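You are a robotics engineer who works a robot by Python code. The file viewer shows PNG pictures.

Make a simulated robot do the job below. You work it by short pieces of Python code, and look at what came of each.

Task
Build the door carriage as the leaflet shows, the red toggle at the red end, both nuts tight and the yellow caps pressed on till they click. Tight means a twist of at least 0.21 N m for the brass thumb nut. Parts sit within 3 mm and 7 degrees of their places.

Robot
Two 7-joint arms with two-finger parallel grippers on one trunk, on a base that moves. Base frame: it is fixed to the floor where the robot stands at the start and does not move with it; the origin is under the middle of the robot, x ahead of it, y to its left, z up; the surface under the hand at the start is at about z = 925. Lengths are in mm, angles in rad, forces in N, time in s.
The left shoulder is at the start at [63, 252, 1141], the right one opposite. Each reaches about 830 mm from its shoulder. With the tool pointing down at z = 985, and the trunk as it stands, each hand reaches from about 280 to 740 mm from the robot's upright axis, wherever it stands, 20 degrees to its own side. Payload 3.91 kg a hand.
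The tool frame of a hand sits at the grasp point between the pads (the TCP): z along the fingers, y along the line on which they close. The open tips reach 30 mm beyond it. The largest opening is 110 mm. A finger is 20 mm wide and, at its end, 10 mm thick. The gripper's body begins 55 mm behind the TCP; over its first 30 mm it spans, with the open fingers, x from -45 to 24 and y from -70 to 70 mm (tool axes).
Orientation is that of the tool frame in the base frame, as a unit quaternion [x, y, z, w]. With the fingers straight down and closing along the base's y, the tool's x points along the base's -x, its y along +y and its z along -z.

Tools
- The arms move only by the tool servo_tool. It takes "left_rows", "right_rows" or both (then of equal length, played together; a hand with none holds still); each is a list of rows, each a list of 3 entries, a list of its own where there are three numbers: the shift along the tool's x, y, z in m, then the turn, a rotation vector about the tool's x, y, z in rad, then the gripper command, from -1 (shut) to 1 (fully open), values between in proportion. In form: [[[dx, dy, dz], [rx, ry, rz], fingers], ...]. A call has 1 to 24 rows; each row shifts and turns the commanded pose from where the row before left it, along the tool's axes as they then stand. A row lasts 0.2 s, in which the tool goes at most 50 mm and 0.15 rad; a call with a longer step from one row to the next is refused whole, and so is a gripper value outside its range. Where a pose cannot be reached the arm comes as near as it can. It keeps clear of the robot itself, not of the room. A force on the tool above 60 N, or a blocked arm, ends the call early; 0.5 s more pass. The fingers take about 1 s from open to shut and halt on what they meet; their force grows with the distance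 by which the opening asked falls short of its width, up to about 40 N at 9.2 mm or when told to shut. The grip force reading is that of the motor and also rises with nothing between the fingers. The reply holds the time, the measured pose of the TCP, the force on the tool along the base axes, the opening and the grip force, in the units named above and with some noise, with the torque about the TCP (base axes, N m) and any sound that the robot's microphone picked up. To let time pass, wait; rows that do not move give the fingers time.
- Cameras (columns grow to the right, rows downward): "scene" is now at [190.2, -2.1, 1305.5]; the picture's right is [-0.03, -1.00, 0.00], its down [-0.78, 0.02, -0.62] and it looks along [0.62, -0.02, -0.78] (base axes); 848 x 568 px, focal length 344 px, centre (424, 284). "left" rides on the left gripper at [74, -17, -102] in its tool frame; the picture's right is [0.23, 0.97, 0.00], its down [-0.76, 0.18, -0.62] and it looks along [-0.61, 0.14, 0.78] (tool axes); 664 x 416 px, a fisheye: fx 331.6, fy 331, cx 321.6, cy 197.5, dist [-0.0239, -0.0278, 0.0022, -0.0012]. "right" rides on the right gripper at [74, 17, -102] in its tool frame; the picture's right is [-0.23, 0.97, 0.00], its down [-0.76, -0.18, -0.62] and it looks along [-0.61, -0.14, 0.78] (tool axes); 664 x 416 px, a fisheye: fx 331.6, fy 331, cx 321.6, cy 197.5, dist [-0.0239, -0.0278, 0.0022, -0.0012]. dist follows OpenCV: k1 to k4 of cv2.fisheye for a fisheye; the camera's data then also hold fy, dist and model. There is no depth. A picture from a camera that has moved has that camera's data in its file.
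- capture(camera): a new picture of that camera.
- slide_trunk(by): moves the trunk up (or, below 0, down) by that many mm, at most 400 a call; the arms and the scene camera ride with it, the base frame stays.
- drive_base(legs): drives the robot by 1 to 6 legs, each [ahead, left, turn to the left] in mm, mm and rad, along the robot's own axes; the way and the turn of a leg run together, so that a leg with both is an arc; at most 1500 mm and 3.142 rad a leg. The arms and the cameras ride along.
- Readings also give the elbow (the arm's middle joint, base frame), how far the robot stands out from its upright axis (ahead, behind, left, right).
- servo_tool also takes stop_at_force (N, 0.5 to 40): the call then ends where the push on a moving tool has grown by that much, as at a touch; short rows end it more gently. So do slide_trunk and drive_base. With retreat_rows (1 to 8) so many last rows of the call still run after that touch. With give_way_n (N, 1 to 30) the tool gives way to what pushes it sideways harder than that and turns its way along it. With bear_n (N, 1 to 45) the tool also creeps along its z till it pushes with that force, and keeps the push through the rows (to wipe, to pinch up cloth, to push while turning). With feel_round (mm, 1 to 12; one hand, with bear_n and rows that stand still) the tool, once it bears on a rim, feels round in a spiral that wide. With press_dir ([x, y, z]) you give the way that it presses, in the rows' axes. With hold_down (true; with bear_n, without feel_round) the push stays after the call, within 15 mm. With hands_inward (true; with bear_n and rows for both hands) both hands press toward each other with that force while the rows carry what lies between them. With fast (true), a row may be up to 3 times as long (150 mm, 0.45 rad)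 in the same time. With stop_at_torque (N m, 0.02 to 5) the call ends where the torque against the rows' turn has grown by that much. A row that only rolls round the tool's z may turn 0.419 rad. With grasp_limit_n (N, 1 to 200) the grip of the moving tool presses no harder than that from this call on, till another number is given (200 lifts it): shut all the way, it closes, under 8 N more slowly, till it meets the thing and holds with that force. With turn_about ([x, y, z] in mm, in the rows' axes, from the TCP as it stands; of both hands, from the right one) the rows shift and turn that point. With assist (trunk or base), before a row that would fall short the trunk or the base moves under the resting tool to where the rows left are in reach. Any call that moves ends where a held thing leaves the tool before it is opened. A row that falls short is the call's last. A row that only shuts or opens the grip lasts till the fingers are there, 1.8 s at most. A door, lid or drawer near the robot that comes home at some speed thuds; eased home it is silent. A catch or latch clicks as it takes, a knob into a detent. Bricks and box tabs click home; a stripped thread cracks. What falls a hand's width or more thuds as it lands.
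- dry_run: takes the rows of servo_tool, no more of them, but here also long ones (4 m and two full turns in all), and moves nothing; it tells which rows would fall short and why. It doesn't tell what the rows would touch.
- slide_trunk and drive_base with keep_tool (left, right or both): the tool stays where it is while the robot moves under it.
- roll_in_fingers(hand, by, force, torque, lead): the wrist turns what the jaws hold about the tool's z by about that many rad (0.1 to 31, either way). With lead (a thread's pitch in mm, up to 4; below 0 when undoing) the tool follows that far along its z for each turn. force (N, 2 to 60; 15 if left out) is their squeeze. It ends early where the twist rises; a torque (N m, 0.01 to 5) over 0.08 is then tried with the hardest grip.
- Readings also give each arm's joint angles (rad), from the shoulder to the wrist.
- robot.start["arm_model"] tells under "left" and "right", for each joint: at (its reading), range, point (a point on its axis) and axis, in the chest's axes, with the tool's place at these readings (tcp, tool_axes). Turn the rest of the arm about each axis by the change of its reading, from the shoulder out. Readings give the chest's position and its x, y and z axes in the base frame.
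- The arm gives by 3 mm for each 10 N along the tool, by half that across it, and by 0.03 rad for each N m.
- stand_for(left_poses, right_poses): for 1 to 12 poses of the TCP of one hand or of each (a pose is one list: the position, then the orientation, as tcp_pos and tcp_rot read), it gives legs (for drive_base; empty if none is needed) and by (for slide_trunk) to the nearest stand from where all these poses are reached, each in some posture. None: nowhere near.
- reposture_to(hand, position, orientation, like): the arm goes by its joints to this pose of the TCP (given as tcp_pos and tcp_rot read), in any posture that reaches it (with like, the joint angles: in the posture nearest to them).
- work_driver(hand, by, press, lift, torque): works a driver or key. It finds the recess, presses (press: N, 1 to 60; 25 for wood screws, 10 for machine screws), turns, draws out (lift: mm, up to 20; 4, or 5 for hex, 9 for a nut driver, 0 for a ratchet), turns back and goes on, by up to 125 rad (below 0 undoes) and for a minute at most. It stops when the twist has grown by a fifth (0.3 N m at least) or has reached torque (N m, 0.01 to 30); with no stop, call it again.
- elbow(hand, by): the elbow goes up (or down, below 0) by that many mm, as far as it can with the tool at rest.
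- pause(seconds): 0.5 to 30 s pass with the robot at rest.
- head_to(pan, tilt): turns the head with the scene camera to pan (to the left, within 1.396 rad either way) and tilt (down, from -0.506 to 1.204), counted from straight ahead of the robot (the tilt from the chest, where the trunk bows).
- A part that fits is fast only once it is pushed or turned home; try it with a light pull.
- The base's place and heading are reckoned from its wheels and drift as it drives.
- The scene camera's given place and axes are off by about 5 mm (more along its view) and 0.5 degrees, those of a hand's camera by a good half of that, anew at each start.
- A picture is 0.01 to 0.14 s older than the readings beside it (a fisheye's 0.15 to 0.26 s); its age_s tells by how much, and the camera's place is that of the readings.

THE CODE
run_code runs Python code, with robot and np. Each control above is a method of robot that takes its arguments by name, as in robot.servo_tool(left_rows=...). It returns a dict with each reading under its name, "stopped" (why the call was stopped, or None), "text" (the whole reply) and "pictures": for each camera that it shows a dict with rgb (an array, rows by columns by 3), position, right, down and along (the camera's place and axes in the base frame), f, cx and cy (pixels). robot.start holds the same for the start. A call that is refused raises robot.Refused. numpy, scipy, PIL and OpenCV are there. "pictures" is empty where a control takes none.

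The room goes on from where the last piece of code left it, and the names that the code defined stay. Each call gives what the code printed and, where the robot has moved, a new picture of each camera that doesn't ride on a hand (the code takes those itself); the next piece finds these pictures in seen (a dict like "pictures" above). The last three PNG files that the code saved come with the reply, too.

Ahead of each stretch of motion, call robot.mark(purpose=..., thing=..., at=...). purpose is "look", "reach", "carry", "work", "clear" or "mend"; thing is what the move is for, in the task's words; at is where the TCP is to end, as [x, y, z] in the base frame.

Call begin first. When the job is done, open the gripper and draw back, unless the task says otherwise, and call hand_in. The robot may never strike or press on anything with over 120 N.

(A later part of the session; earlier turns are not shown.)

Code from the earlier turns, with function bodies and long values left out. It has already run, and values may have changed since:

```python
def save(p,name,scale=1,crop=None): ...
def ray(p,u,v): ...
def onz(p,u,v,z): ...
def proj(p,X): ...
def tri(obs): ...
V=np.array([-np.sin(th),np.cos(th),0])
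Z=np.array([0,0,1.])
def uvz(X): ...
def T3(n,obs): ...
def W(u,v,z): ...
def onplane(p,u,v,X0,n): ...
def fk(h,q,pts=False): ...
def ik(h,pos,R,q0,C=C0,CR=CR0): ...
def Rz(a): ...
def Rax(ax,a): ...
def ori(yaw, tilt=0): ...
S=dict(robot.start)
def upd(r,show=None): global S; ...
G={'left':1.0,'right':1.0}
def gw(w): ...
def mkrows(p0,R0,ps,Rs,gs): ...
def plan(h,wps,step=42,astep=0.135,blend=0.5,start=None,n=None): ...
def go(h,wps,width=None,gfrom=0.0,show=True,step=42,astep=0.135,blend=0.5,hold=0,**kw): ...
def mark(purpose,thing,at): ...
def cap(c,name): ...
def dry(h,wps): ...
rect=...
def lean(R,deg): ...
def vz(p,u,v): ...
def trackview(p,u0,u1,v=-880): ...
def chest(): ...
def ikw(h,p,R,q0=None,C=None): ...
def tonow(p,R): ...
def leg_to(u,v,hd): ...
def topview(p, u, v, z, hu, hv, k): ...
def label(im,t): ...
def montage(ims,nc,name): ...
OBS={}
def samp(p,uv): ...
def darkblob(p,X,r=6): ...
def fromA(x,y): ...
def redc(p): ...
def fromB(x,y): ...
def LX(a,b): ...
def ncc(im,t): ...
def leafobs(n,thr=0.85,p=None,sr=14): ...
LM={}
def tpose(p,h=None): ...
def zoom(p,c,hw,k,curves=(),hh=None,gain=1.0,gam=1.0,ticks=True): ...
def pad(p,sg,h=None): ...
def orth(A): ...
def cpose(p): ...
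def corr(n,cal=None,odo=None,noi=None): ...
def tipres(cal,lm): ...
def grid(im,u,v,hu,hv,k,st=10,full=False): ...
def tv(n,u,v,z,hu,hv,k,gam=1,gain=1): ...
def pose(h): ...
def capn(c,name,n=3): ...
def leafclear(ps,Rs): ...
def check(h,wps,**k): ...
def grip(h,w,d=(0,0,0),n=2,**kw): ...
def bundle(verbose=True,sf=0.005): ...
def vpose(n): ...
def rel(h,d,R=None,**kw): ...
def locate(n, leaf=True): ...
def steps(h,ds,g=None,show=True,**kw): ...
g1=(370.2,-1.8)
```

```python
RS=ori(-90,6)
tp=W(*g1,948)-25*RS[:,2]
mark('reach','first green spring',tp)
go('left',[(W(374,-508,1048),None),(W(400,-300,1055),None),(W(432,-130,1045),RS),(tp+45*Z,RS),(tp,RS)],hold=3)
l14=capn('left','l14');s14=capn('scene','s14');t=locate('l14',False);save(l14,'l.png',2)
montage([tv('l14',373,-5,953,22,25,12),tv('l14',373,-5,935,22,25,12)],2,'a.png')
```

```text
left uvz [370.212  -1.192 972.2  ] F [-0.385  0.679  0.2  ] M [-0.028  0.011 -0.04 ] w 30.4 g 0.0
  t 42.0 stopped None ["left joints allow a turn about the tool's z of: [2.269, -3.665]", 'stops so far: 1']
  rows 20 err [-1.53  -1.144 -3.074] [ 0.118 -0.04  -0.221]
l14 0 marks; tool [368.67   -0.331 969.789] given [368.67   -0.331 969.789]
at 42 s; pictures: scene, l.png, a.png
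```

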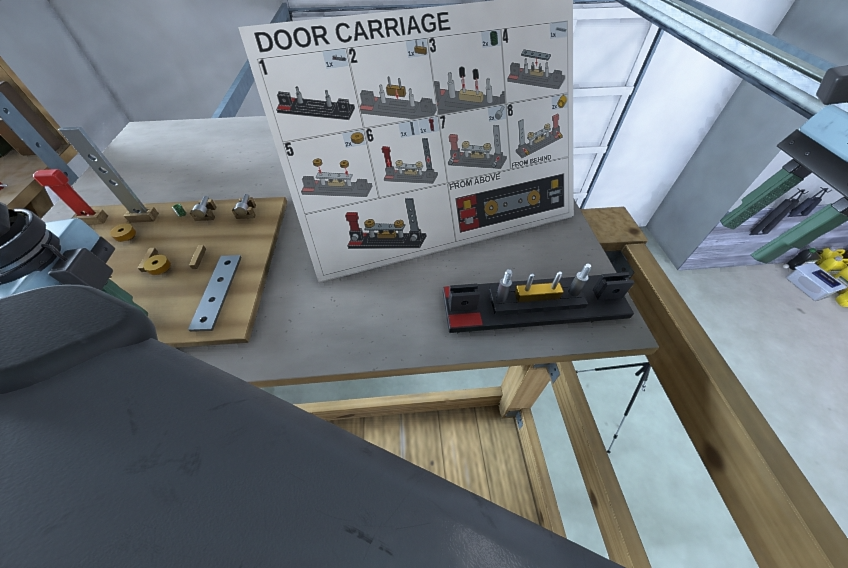

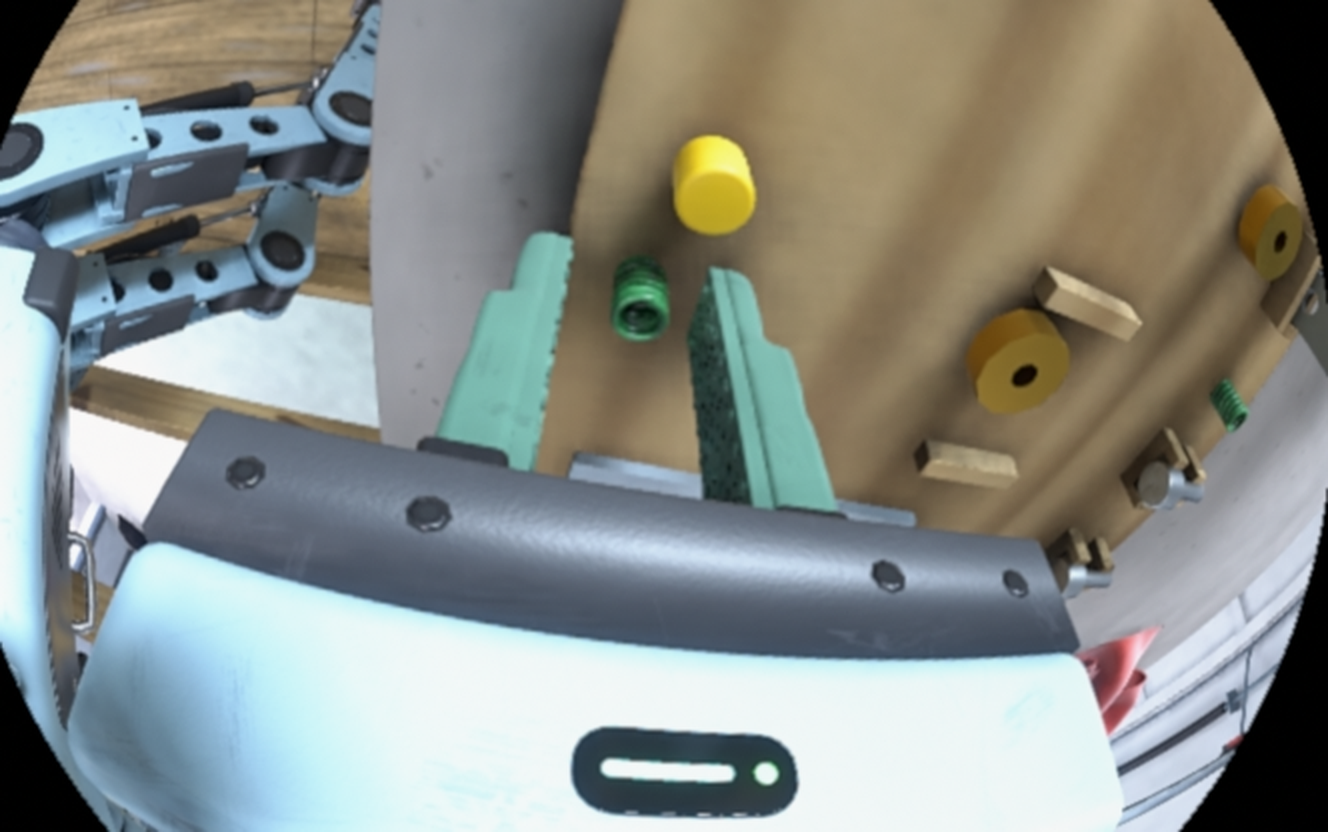

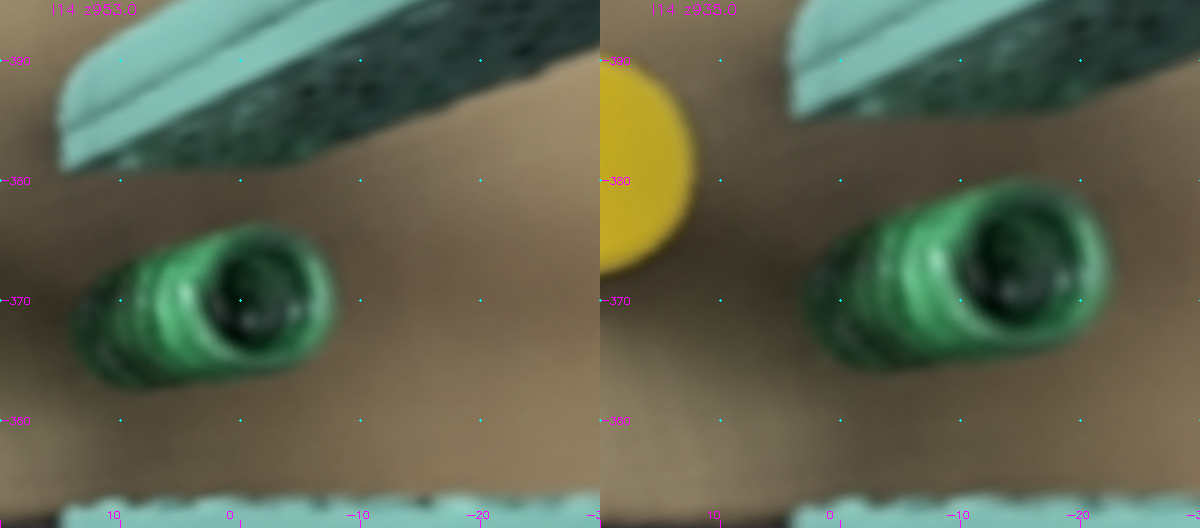

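```python
OBS['l14','nB']=(*darkblob(corr('l14'),LM['nB']),0.3);OBS['l14','nA']=(*darkblob(corr('l14'),LM['nA']),0.3)
grip('left',0,(1.5,1.0,3),n=3,grasp_limit_n=12)
l15=capn('left','l15');t15=locate('l15',False)
montage([tv('l15',373,-5,953,22,25,12),tv('l15',373,-5,937,22,25,12)],2,'a.png')
p,R=pose('left')
tp=W(373.9,-526.6+2.6,990+36+9)
wp=[(p+50*Z,None),(W(432,-130,1050),RS),(W(400,-300,1055),None),(tp+16*Z,None),(tp,None)]
if 9<S['left_width']<14 and check('left',wp):
    mark('carry','first green spring',tp)
    go('left',wp,hold=3,blend=0.35)
    l16=capn('left','l16');s16=capn('scene','s16');t=locate('l16');save(l16,'l.png',2)
    dz=t[2]-t15[2]
    montage([tv('l16',374,-511,958.8,25,42,8),tv('l16',374,-511,989.7,25,42,8),tv('l16',374,-511,953+dz,25,42,8),tv('l16',374,-511,937+dz,25,42,8),tv('s14',374,-511,989.7,25,42,8),tv('s16',374,-511,937+dz,25,42,8)],2,'b.png')
```

```text
left uvz [371.102  -0.246 974.8  ] F [0.012 0.316 0.1  ] M [-0.021  0.029 -0.02 ] w 12.0 g 14.0
  t 44.1 stopped None ["left joints allow a turn about the tool's z of: [2.269, -3.665]", 'stops so far: 1']
l15 0 marks; tool [372.476   1.183 973.084] given [372.476   1.183 973.084]
17 rows; leaflet 34 every row is in reach
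left uvz [ 375.081 -524.771 1036.6  ] F [-1.031 -0.467 -1.1  ] M [ 0.025 -0.02  -0.01 ] w 12.0 g 13.8
  t 48.2 stopped None ["left joints allow a turn about the tool's z of: [3.316, -2.618]", 'stops so far: 1']
  rows 20 err [-1.726 -0.897  1.002] [-0.01  -0.127 -0.171]
l16 0 marks; tool [ 372.174 -524.897 1036.002] given [ 372.174 -524.897 1036.002]
at 48 s; pictures: scene, a.png, l.png, b.png
```

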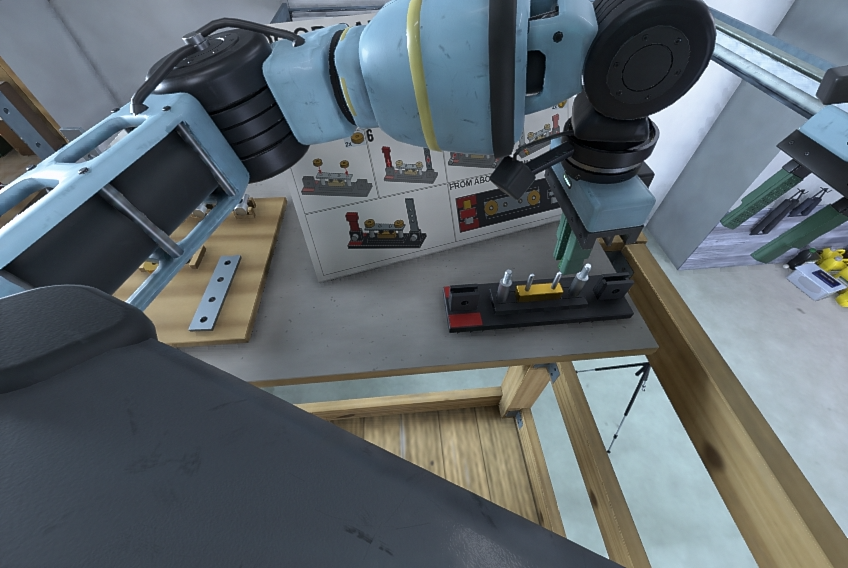

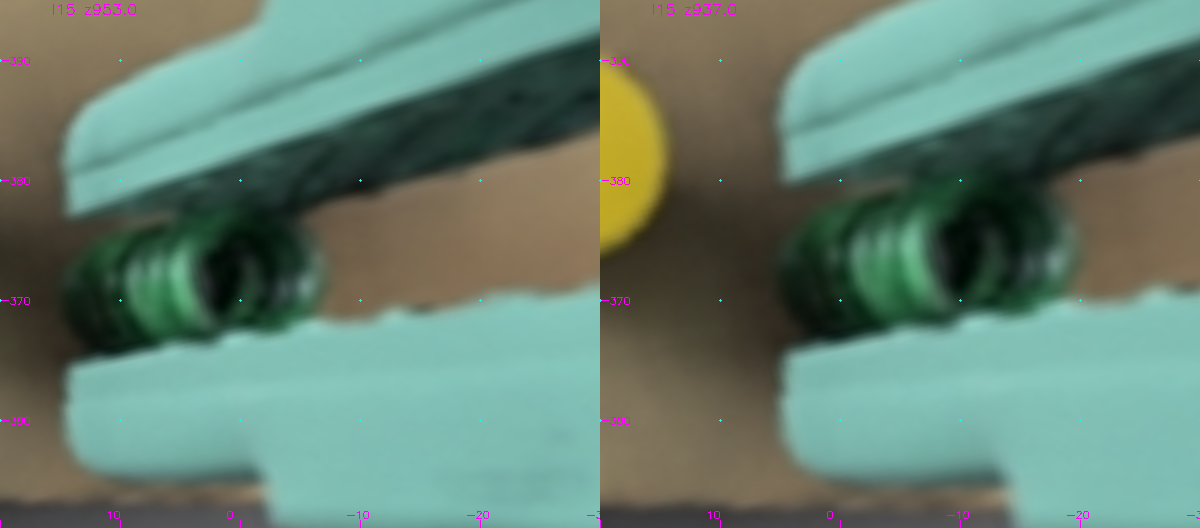

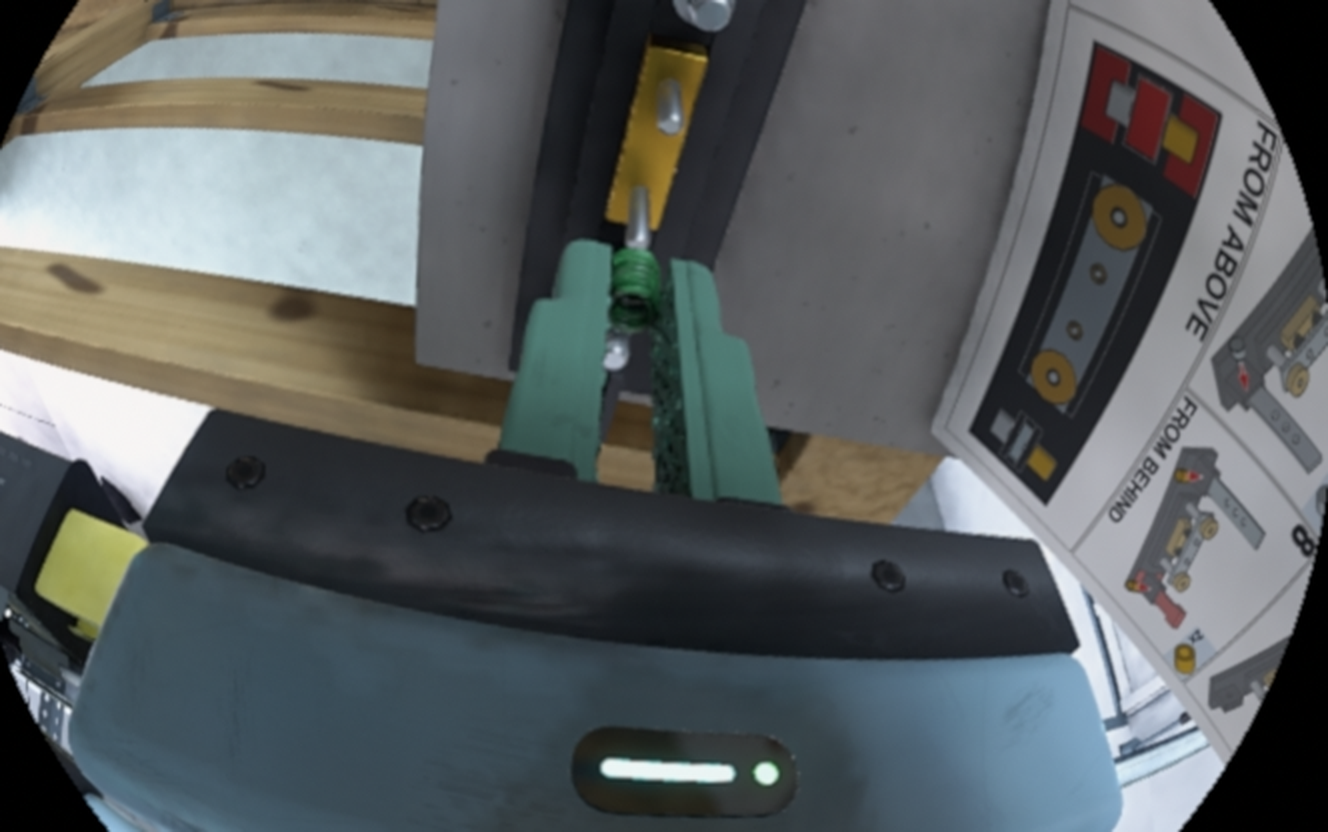

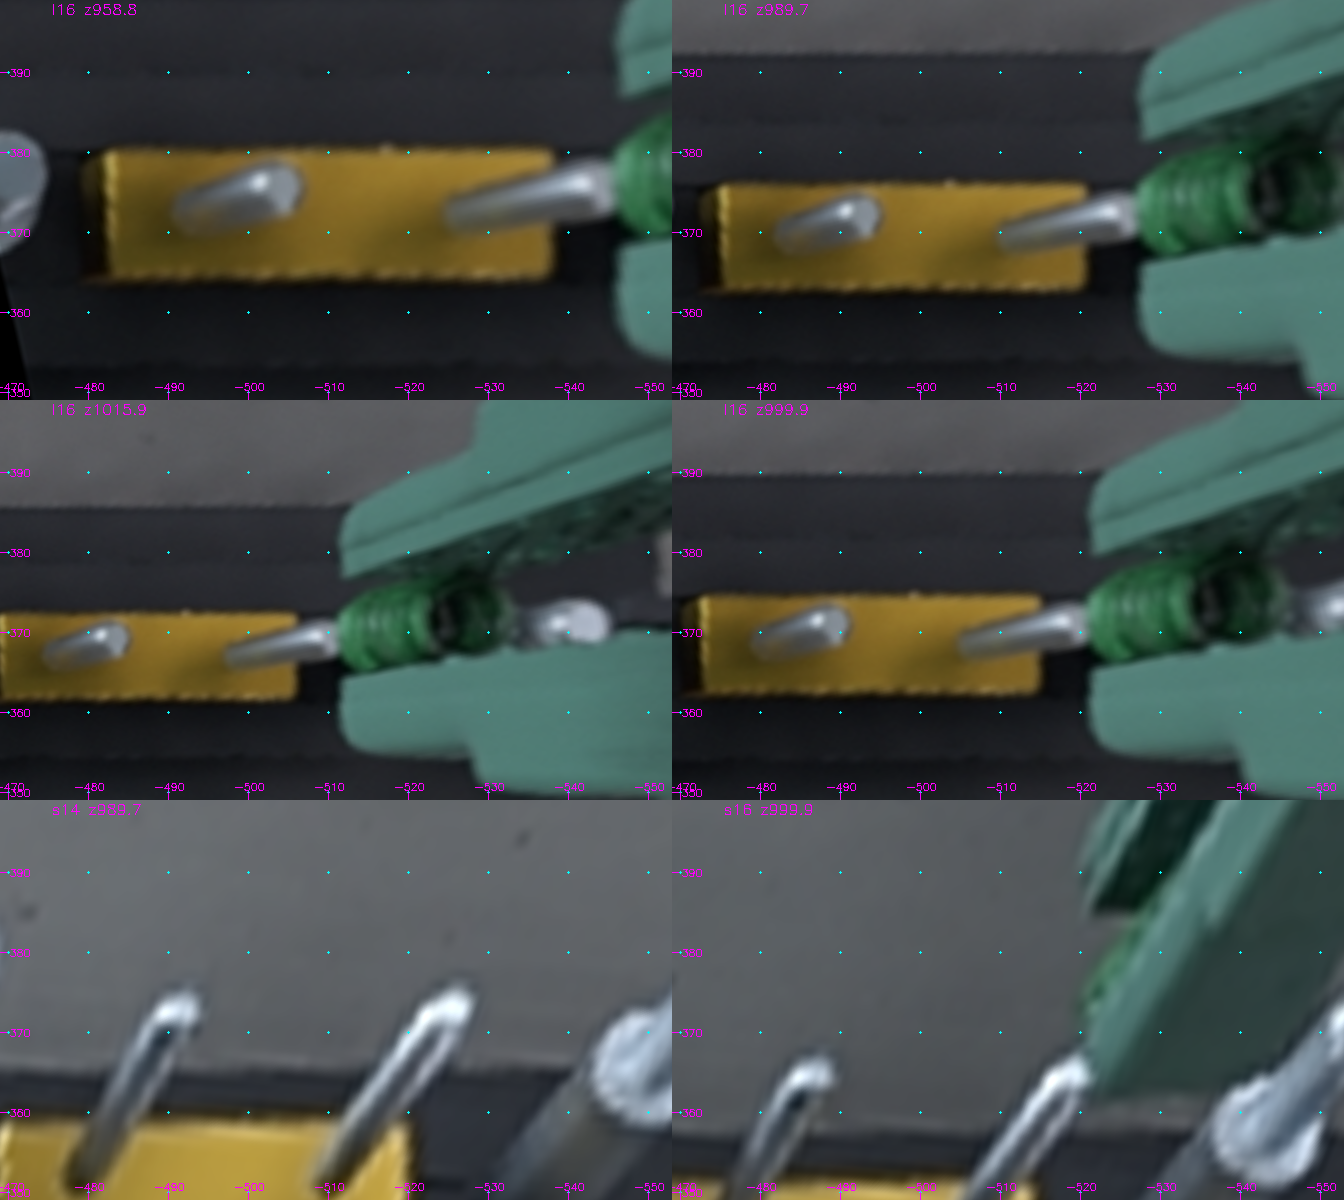

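```python
p,R=pose('left');mark('carry','first green spring',p-41*Z)
steps('left',[(0.3,-0.2,-4)]+[(0,0,-5)]*6+[(0,0,-3),(0,0,-2),(0,0,-1.5)]+[(0,0,0)]*2,stop_at_force=3)
l17=capn('left','l17');t=locate('l17');save(l17,'l.png',4,(220,0,440,260))
```

```text
left uvz [ 374.507 -524.875  998.6  ] F [ 0.491 -0.399 -0.1  ] M [ 0.032 -0.001  0.   ] w 12.0 g 13.7
  t 51.0 stopped stopped in row 11 (left hand): the force on the tool changed by as much as was asked; the commanded pose now lies on the row's line, as far along as the tool got ["left joints allow a turn about the tool's z of: [3.316, -2.618]", 'stops so far: 1', "stopped in row 11 (left hand): the force on the tool changed by as much as was asked; the commanded pose now lies on the row's line, as far along as the tool got"]
  at [ 373.896 -525.223  996.563] moved [  1.722  -0.326 -39.44 ]
l17 0 marks; tool [ 373.896 -525.223  996.563] given [ 373.896 -525.223  996.563]
at 51 s; pictures: scene, l.png
```

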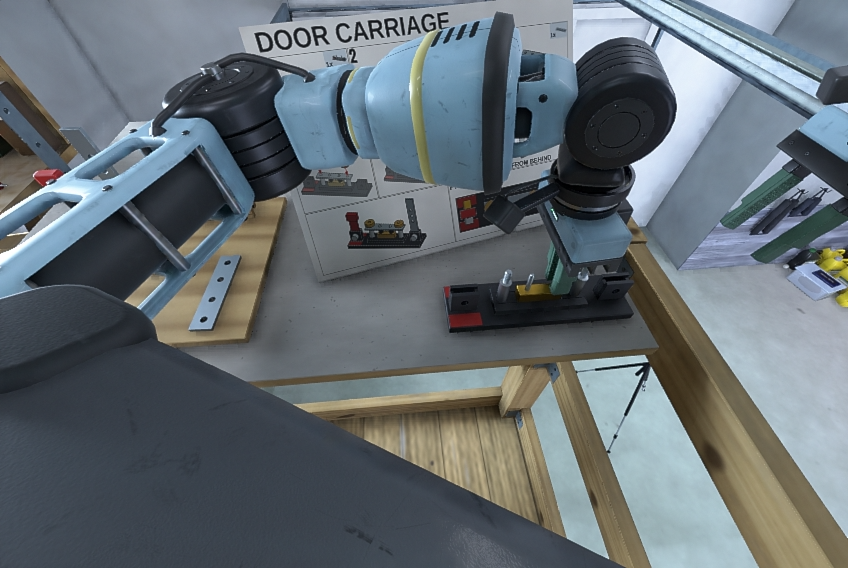

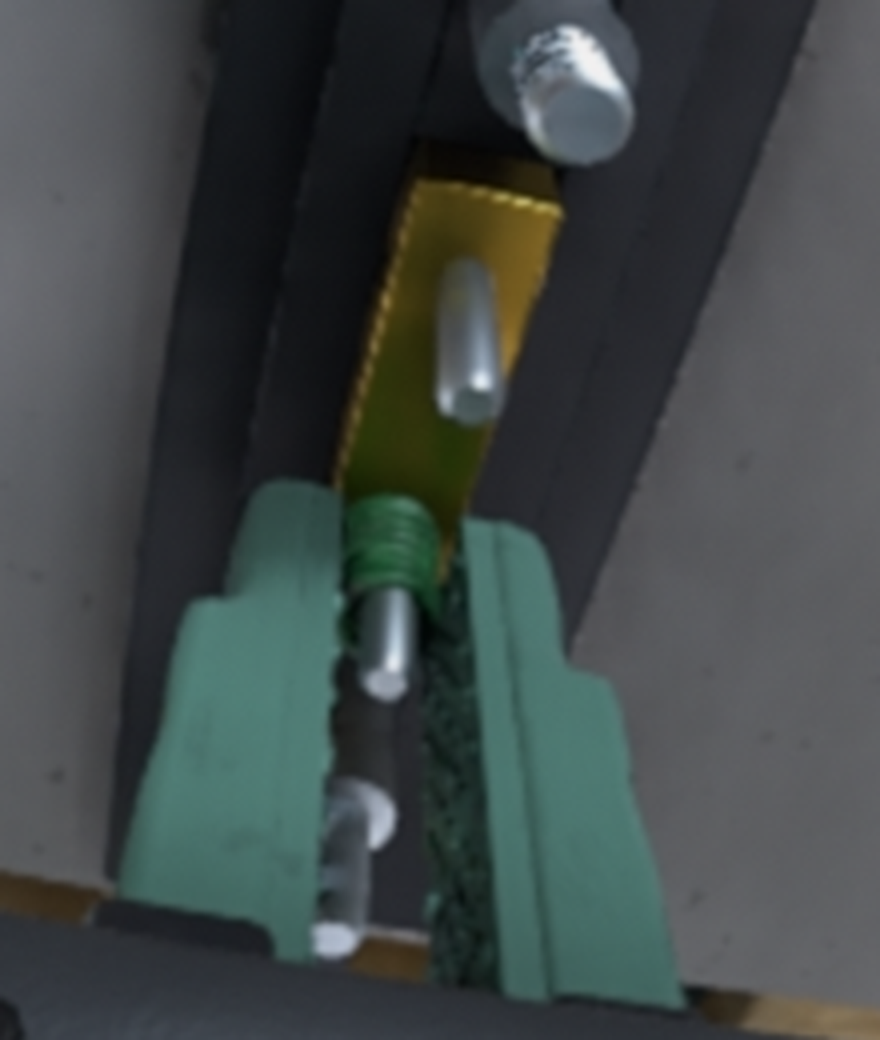

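```python
mark('clear','first green spring',pose('left')[0])
grip('left',28,n=2)
def fv(n,u,v,z,hv,hz,k,gam=1,gain=1,st=10):
    im=rect(corr(n),W(u,v+hv,z+hz),-V,-Z,2*hv,2*hz,k);im=np.clip(255*(im/255.)**gam*gain,0,255).astype(np.uint8)
    return label(grid(im,z,v,hz,hv,k,st),'      %s u%.1f'%(n,u))
montage([fv(n,590,40,1015,160,95,2.1,st=20) for n in('s1','s2','l1','l5','l7','s7')],2,'a.png')
g2=(594,17.8)
for y,tl in [(-90,-27),(-110,-27),(80,15)]:
    R=ori(y,tl);tp=W(*g2,949)-22*R[:,2]
    print(y,tl,ikw('left',tp,R))
    check('left',[(W(374,-525,1048),None),(W(390,-300,1055),None),(W(435,-100,1055),R),(tp+60*Z,R),(tp,R)])
for y,tl in [(-90,-27),(-110,-27)]:
    R=ori(y,tl);tp=W(374,-492.6,1010)-22*R[:,2];print(ikw('left',tp,R),dry('left',[(tp,R)]))
```

```text
left uvz [ 374.507 -524.875  998.5  ] F [-0.34 -0.62 -0.5 ] M [-0.01   0.057  0.03 ] w 27.9 g 0.1
  t 51.7 stopped None ["left joints allow a turn about the tool's z of: [3.316, -2.618]", 'stops so far: 1']
-90 -27 (array([ 2.054,  1.33 , -1.616,  1.7  ,  1.26 , -1.905, -0.75 ]), np.float64(0.0), array([ 373.,  137., 1144.]), array([ 594.,  -78., 1138.]))
20 rows; leaflet 21 every row is in reach
-110 -27 (array([ 2.034,  1.411, -1.592,  1.843,  1.167, -1.81 , -1.031]), np.float64(0.0), array([ 354.,  156., 1143.]), array([ 561.,  -73., 1138.]))
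20 rows; leaflet 25 every row is in reach
80 15 (array([ 1.964,  1.436, -1.467,  1.729,  1.353, -1.762,  2.166]), np.float64(0.0), array([ 348.,  162., 1141.]), array([ 584.,  -36., 1154.]))
37 rows; leaflet 15 every row is in reach
(array([ 2.234, -0.036, -1.698,  1.203,  1.886, -1.987,  0.165]), np.float64(0.0), array([ 391., -281., 1207.]), array([ 374., -589., 1199.])) every row is in reach
(array([ 2.236, -0.029, -1.675,  1.319,  1.757, -1.987, -0.095]), np.float64(0.0), array([ 392., -279., 1208.]), array([ 341., -583., 1199.])) every row is in reach
at 52 s; pictures: scene, a.png
```

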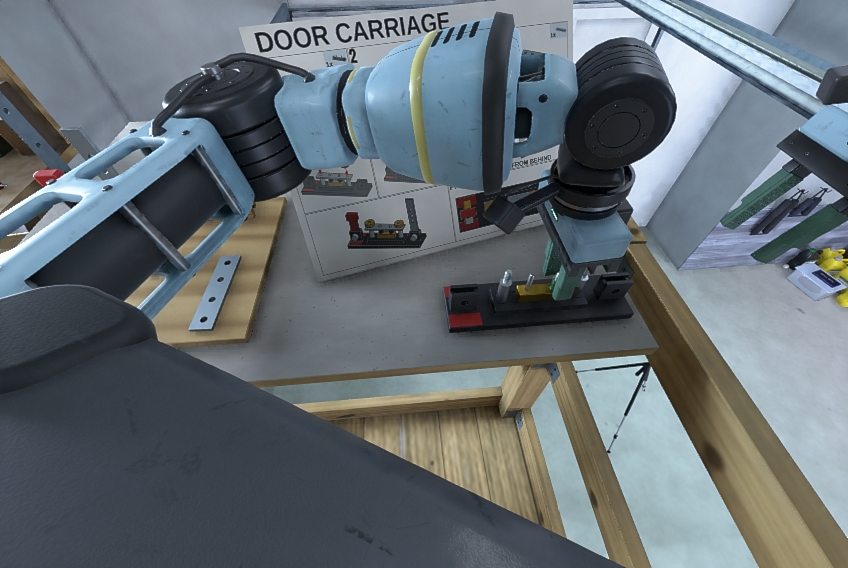

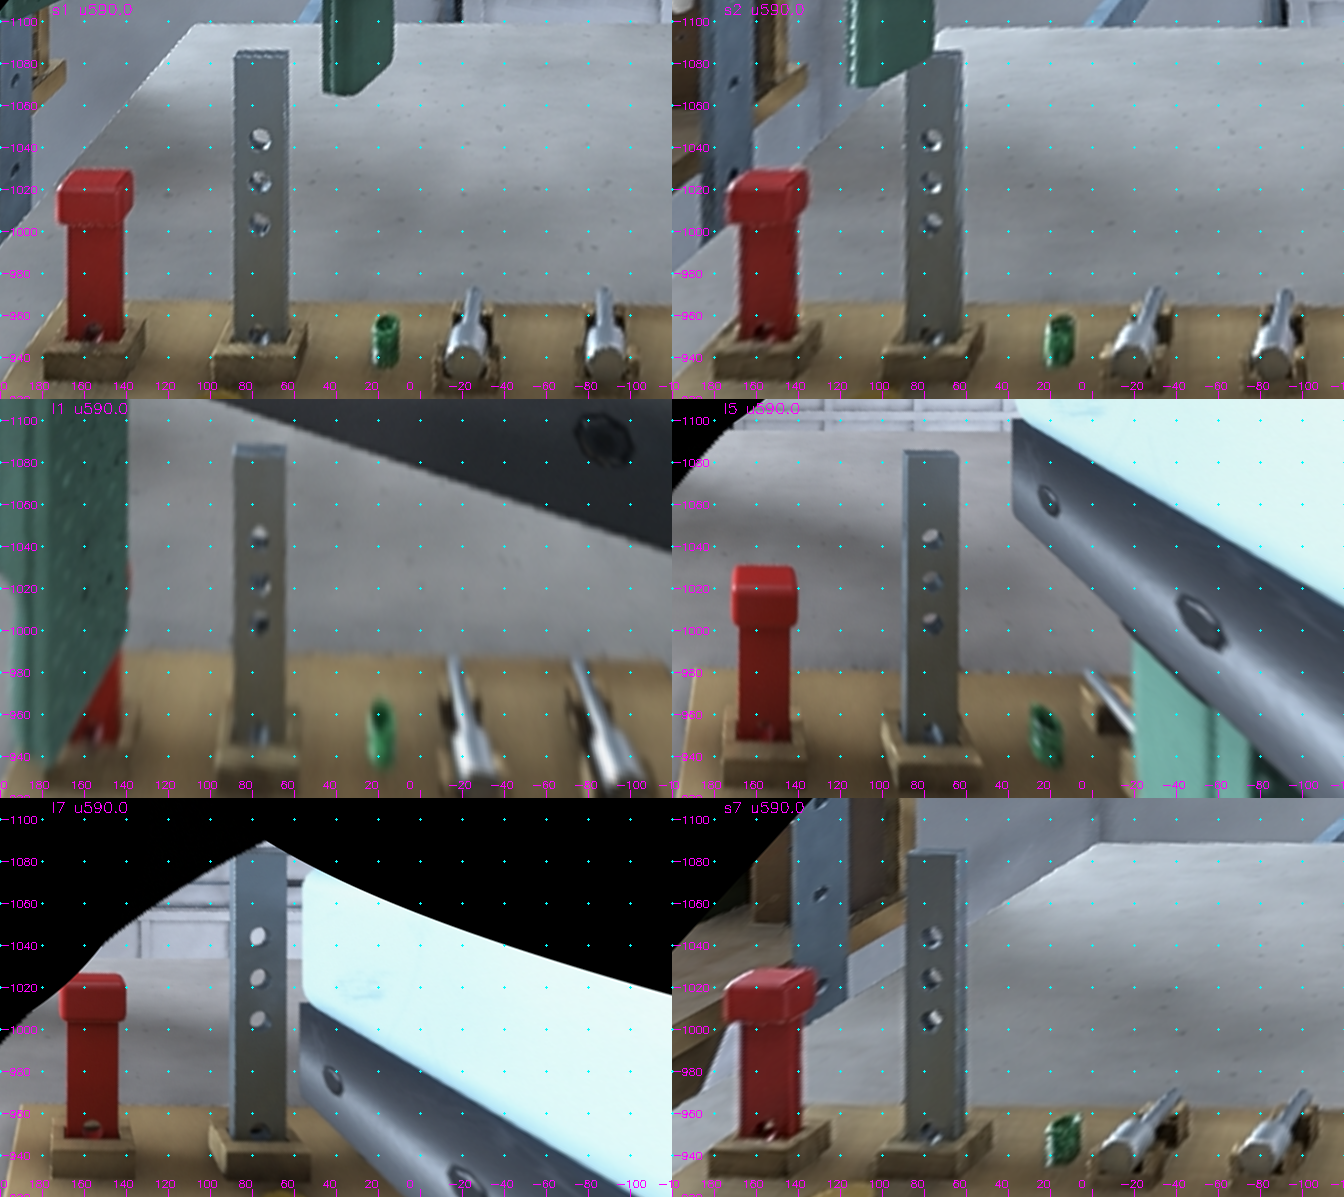

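```python
R2=ori(-100,-25);tp=W(*g2,950)-22*R2[:,2]
wp=[(W(374,-525,1048),None),(W(385,-300,1055),None),(W(415,-110,1050),ori(-95,-8)),(W(500,10,1045),R2),(tp+50*Z,R2),(tp+2*Z,R2)]
if check('left',wp):
    mark('reach','second green spring',tp)
    go('left',wp,hold=3)
    l18=capn('left','l18');s18=capn('scene','s18');t=locate('l18',False);save(l18,'l.png',2);print(uvz(tp))
    montage([tv('l18',594,18,953,22,25,12),tv('l18',594,18,937,22,25,12)],2,'a.png')
```

```text
20 rows; leaflet 40 left hand would fall short: row 15 (row 15: joint 1, 6 at its end (1 is at the shoulder); short by 30.0 mm and 0.07 rad; another posture of the arm reaches the last pose; with assist the robot looks for a place from which the rows are in reach)
at 52 s; pictures: scene
```

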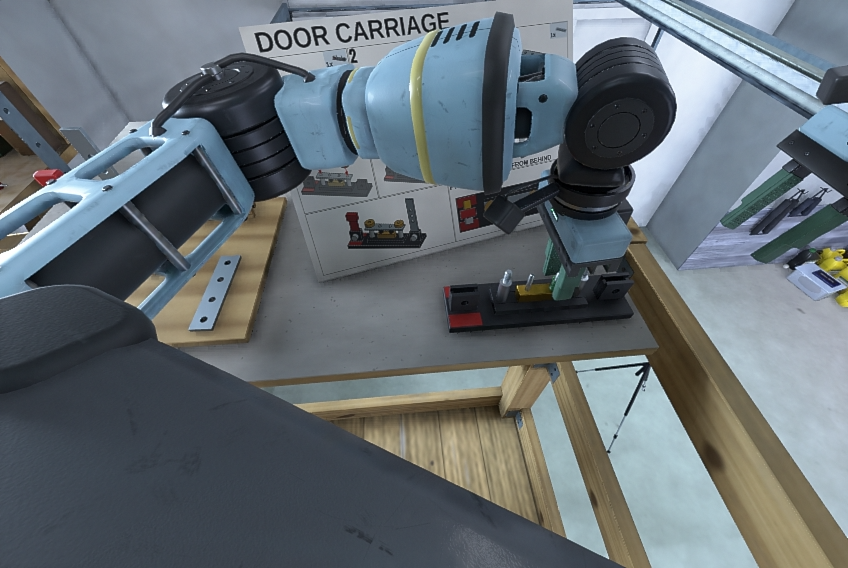

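```python
R2=ori(-110,-24);tp=W(*g2,950)-22*R2[:,2]
wp=[(W(374,-525,1048),None),(W(385,-300,1045),None),(W(420,-110,1022),ori(-100,-3)),(W(510,-5,1015),ori(-110,-18)),(tp+38*Z,R2),(tp+2*Z,R2)]
if check('left',wp):
    mark('reach','second green spring',tp)
    go('left',wp,hold=3)
    l18=capn('left','l18');s18=capn('scene','s18');t=locate('l18',False);save(l18,'l.png',2);print(uvz(tp))
    montage([tv('l18',594,18,953,22,25,12),tv('l18',594,18,937,22,25,12)],2,'a.png')
```

```text
19 rows; leaflet 38 every row is in reach
left uvz [590.768  11.633 976.2  ] F [-0.118 -0.597 -0.2  ] M [ 0.02   0.025 -0.02 ] w 27.9 g 0.0
  t 56.2 stopped None ["left joints allow a turn about the tool's z of: [1.92, -4.014]", 'stops so far: 1']
  rows 22 err [-1.708  2.856  2.092] [-0.071  0.034 -0.049]
l18 0 marks; tool [589.231  12.248 974.19 ] given [589.231  12.248 974.19 ]
[590.94    9.391 970.098]
at 56 s; pictures: scene, l.png, a.png
```

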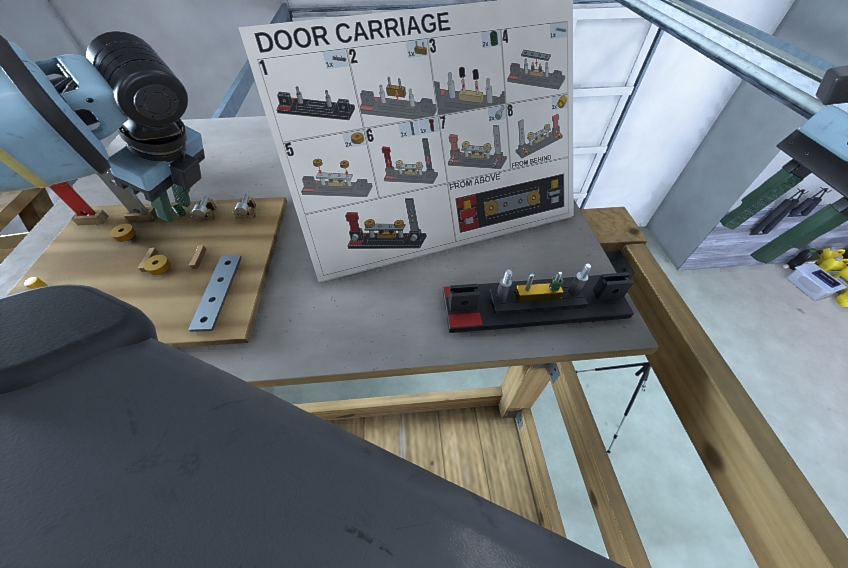

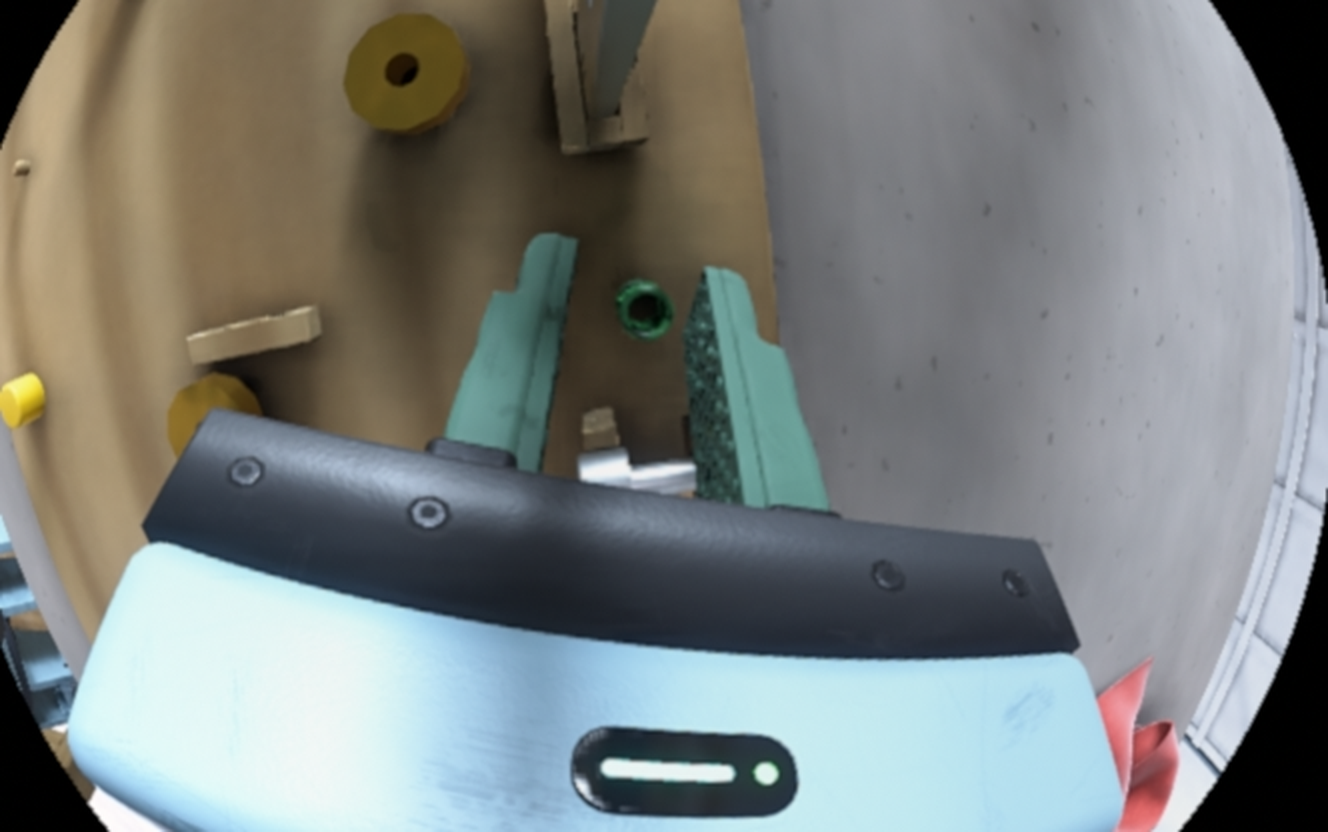

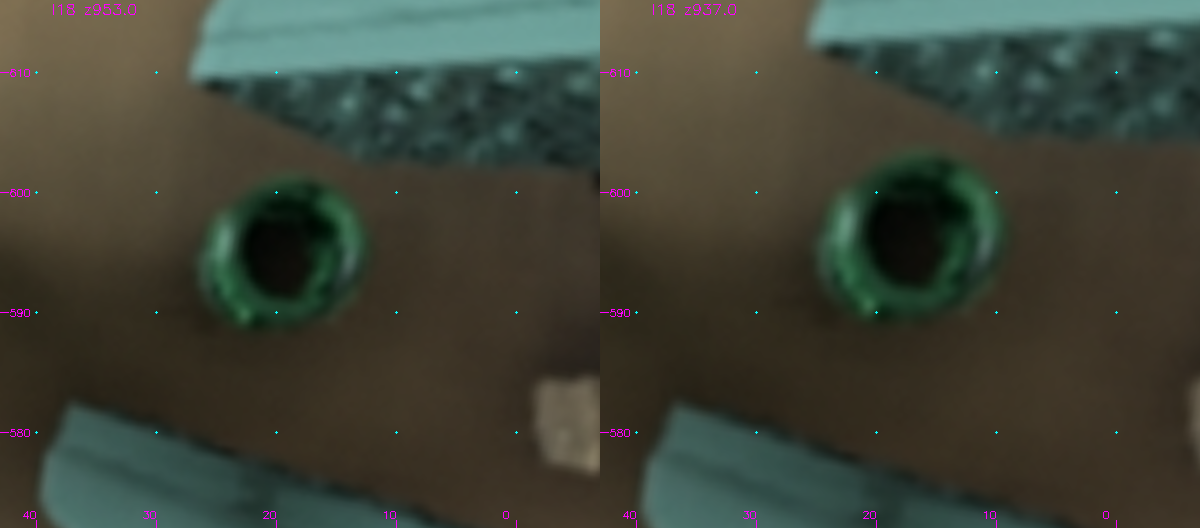

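```python
OBS['l18','nA']=(*darkblob(corr('l18'),LM['nA']),0.3)
grip('left',0,(3.2,-2.3,-2.5),n=3,grasp_limit_n=12)
l19=capn('left','l19');t19=locate('l19',False)
p,R=pose('left')
tp=W(373.9-3.06,-492.8-8.4,989+35+10)
wp=[(p+38*Z,None),(W(510,-5,1015),ori(-110,-18)),(W(420,-110,1022),ori(-105,-5)),(W(385,-300,1045),ori(-110,-15)),(tp+14*Z,R2),(tp,None)]
if 9<S['left_width']<14 and check('left',wp,blend=0.35):
    mark('carry','second green spring',tp)
    go('left',wp,hold=3,blend=0.35)
    l20=capn('left','l20');s20=capn('scene','s20');t=locate('l20');save(l20,'l.png',2)
    dz=t[2]-t19[2]
    montage([tv('l20',374,-500,958.8,25,42,8),tv('l20',374,-500,988,25,42,8),tv('l20',374,-500,953+dz,25,42,8),tv('l20',374,-500,937+dz,25,42,8),tv('l19',594,18,953,25,42,8),tv('s20',374,-500,937+dz,25,42,8)],2,'b.png')
```

```text
left uvz [593.892  10.564 972.3  ] F [-0.538 -0.011  0.2  ] M [-0.016 -0.015  0.01 ] w 12.2 g 10.4
  t 58.1 stopped None ["left joints allow a turn about the tool's z of: [1.92, -4.014]", 'stops so far: 1']
l19 0 marks; tool [593.336   8.529 971.335] given [593.336   8.529 971.335]
18 rows; leaflet 39 every row is in reach
left uvz [ 372.3 -501.5 1034. ] F [ 0.139 -1.334  0.3  ] M [-0.016 -0.015  0.   ] w 12.2 g 10.1
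  t 62.4 stopped None ["left joints allow a turn about the tool's z of: [2.793, -3.142]", 'stops so far: 1']
  rows 21 err [ 1.098 -0.324 -1.308] [ 0.009 -0.309 -0.06 ]
l20 2 marks; tool [ 372.353 -502.246 1032.462] given [ 371.938 -501.524 1032.692]
at 62 s; pictures: scene, l.png, b.png
```

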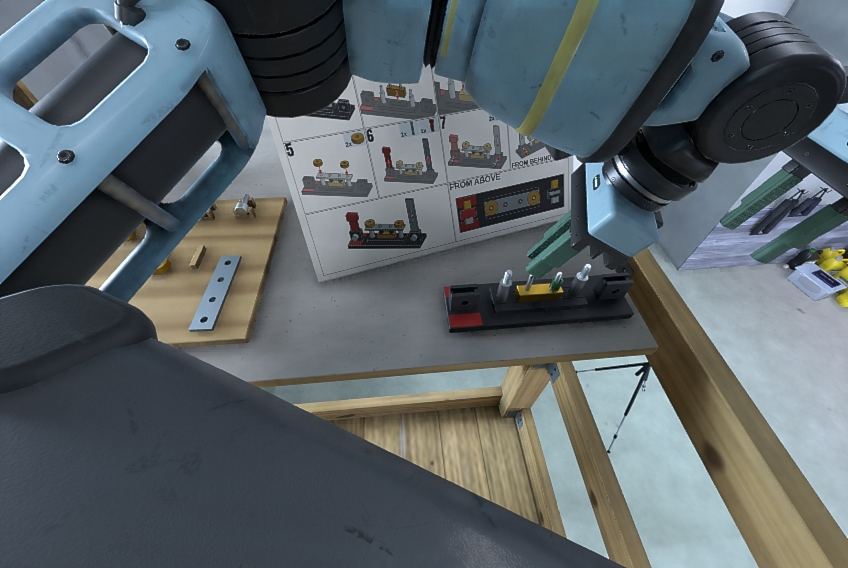

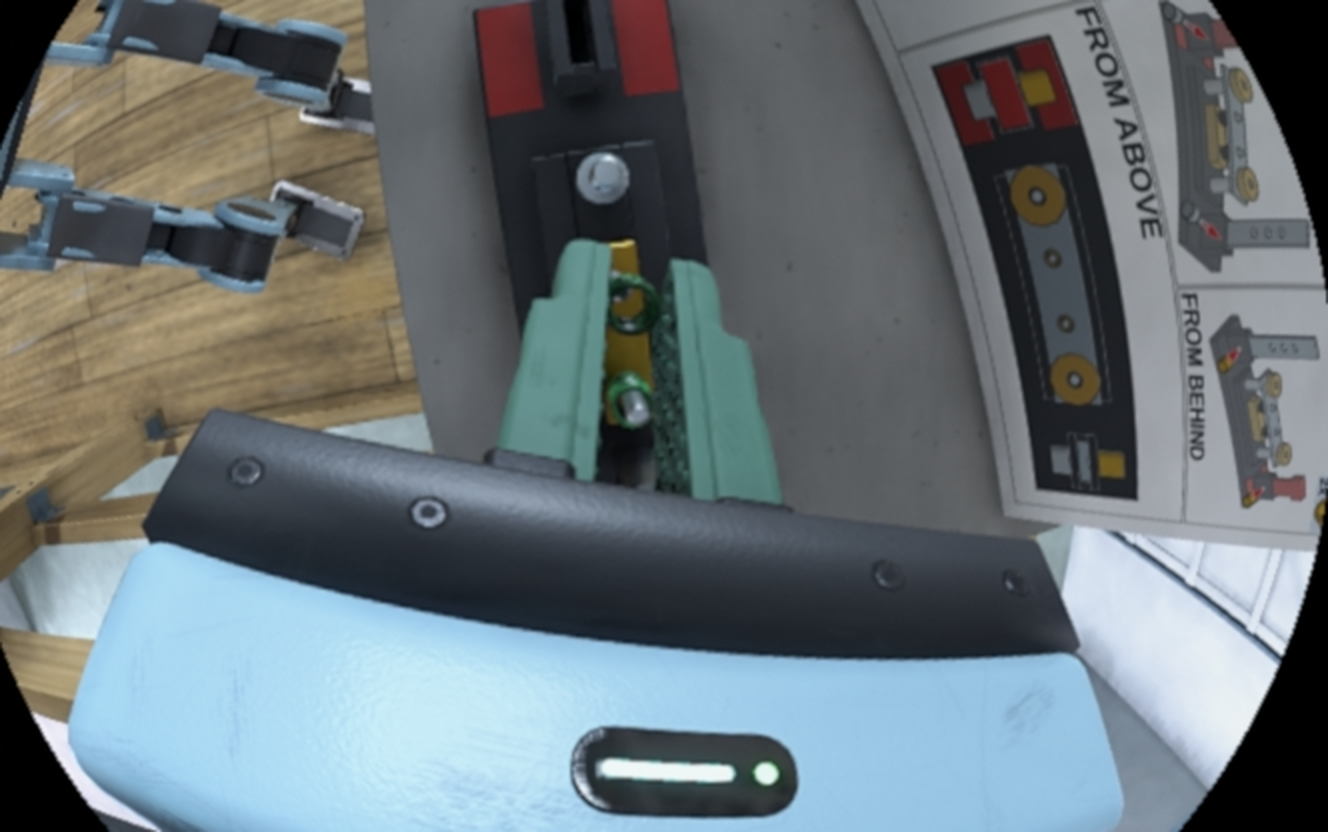

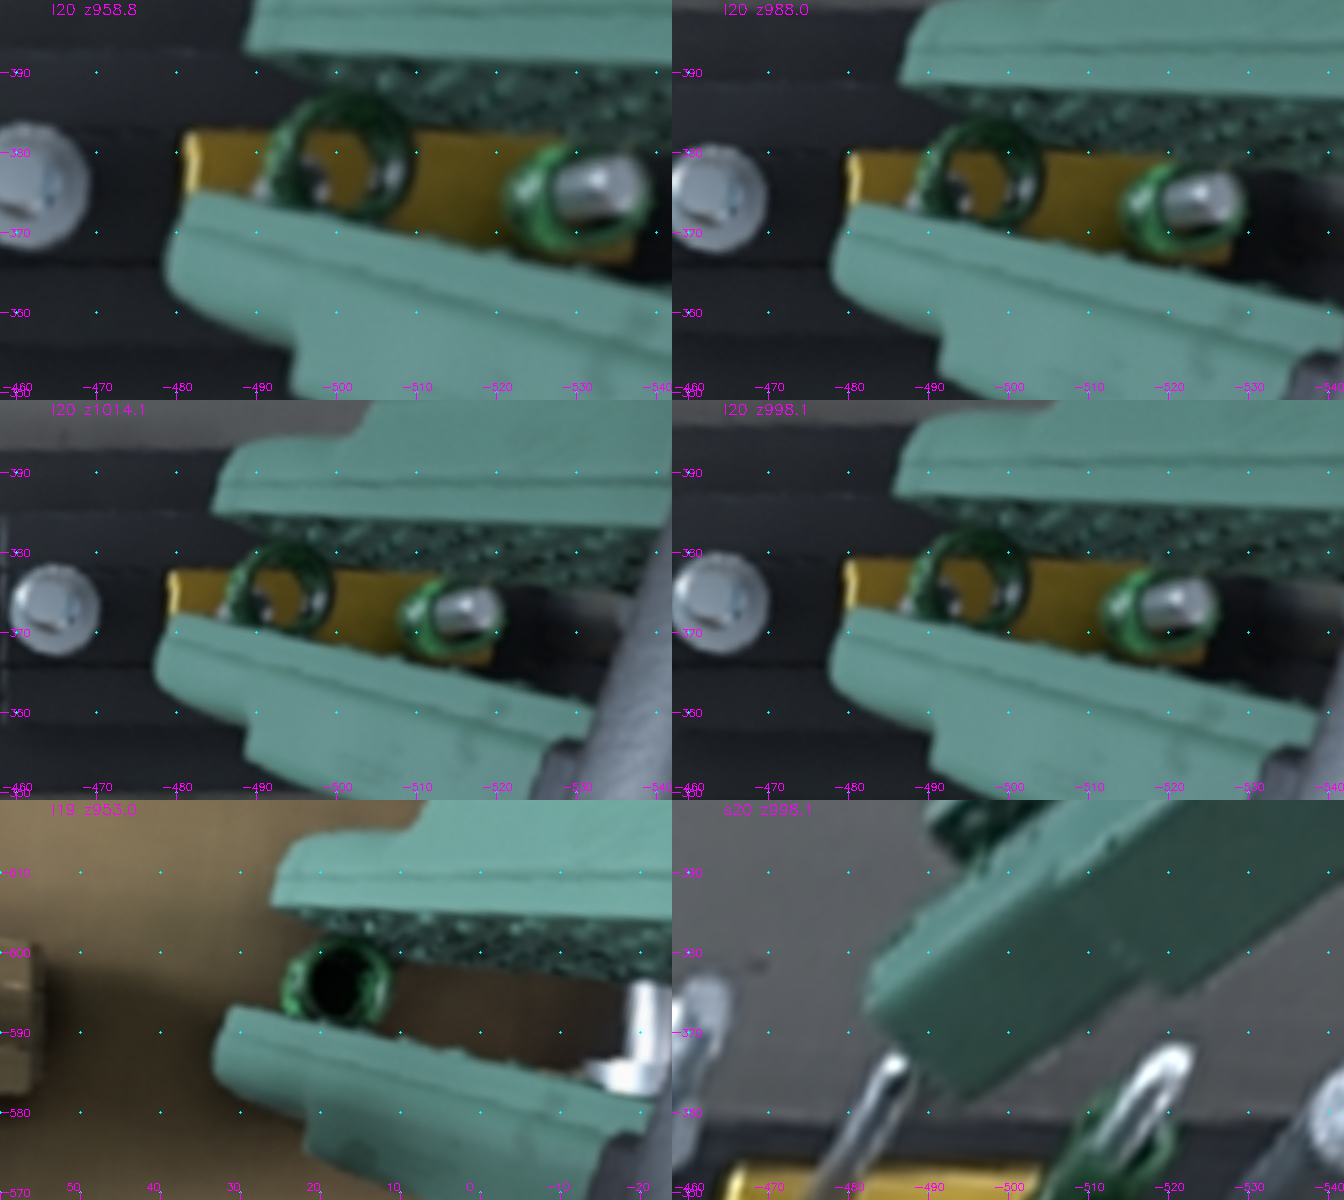

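```python
p,R=pose('left');mark('carry','second green spring',p+W(-1.3,1.8,-39))
steps('left',[(-1.3,1.8,-3),(0,0,-4)]+[(0,0,-5)]*5+[(0,0,-4),(0,0,-2),(0,0,-1.5)]+[(0,0,0)]*2,stop_at_force=3)
l21=capn('left','l21');t=locate('l21');save(l21,'l.png',4,(220,0,440,260))
montage([tv(n,427,-86,941,70,28,5) for n in('s1','s3','s7','l1','l2')],5,'a.png')
```

```text
left uvz [ 371.753 -499.263  996.2  ] F [-0.141 -0.374 -0.2  ] M [-0.022 -0.002  0.   ] w 12.2 g 10.3
  t 65.2 stopped stopped in row 11 (left hand): the force on the tool changed by as much as was asked; the commanded pose now lies on the row's line, as far along as the tool got ["left joints allow a turn about the tool's z of: [2.793, -3.142]", 'stops so far: 1', "stopped in row 11 (left hand): the force on the tool changed by as much as was asked; the commanded pose now lies on the row's line, as far along as the tool got"]
  at [ 370.94  -500.434  993.349] moved [ -0.997   1.09  -39.343]
l21 0 marks; tool [ 370.94  -500.434  993.349] given [ 370.94  -500.434  993.349]
at 65 s; pictures: scene, l.png, a.png
```

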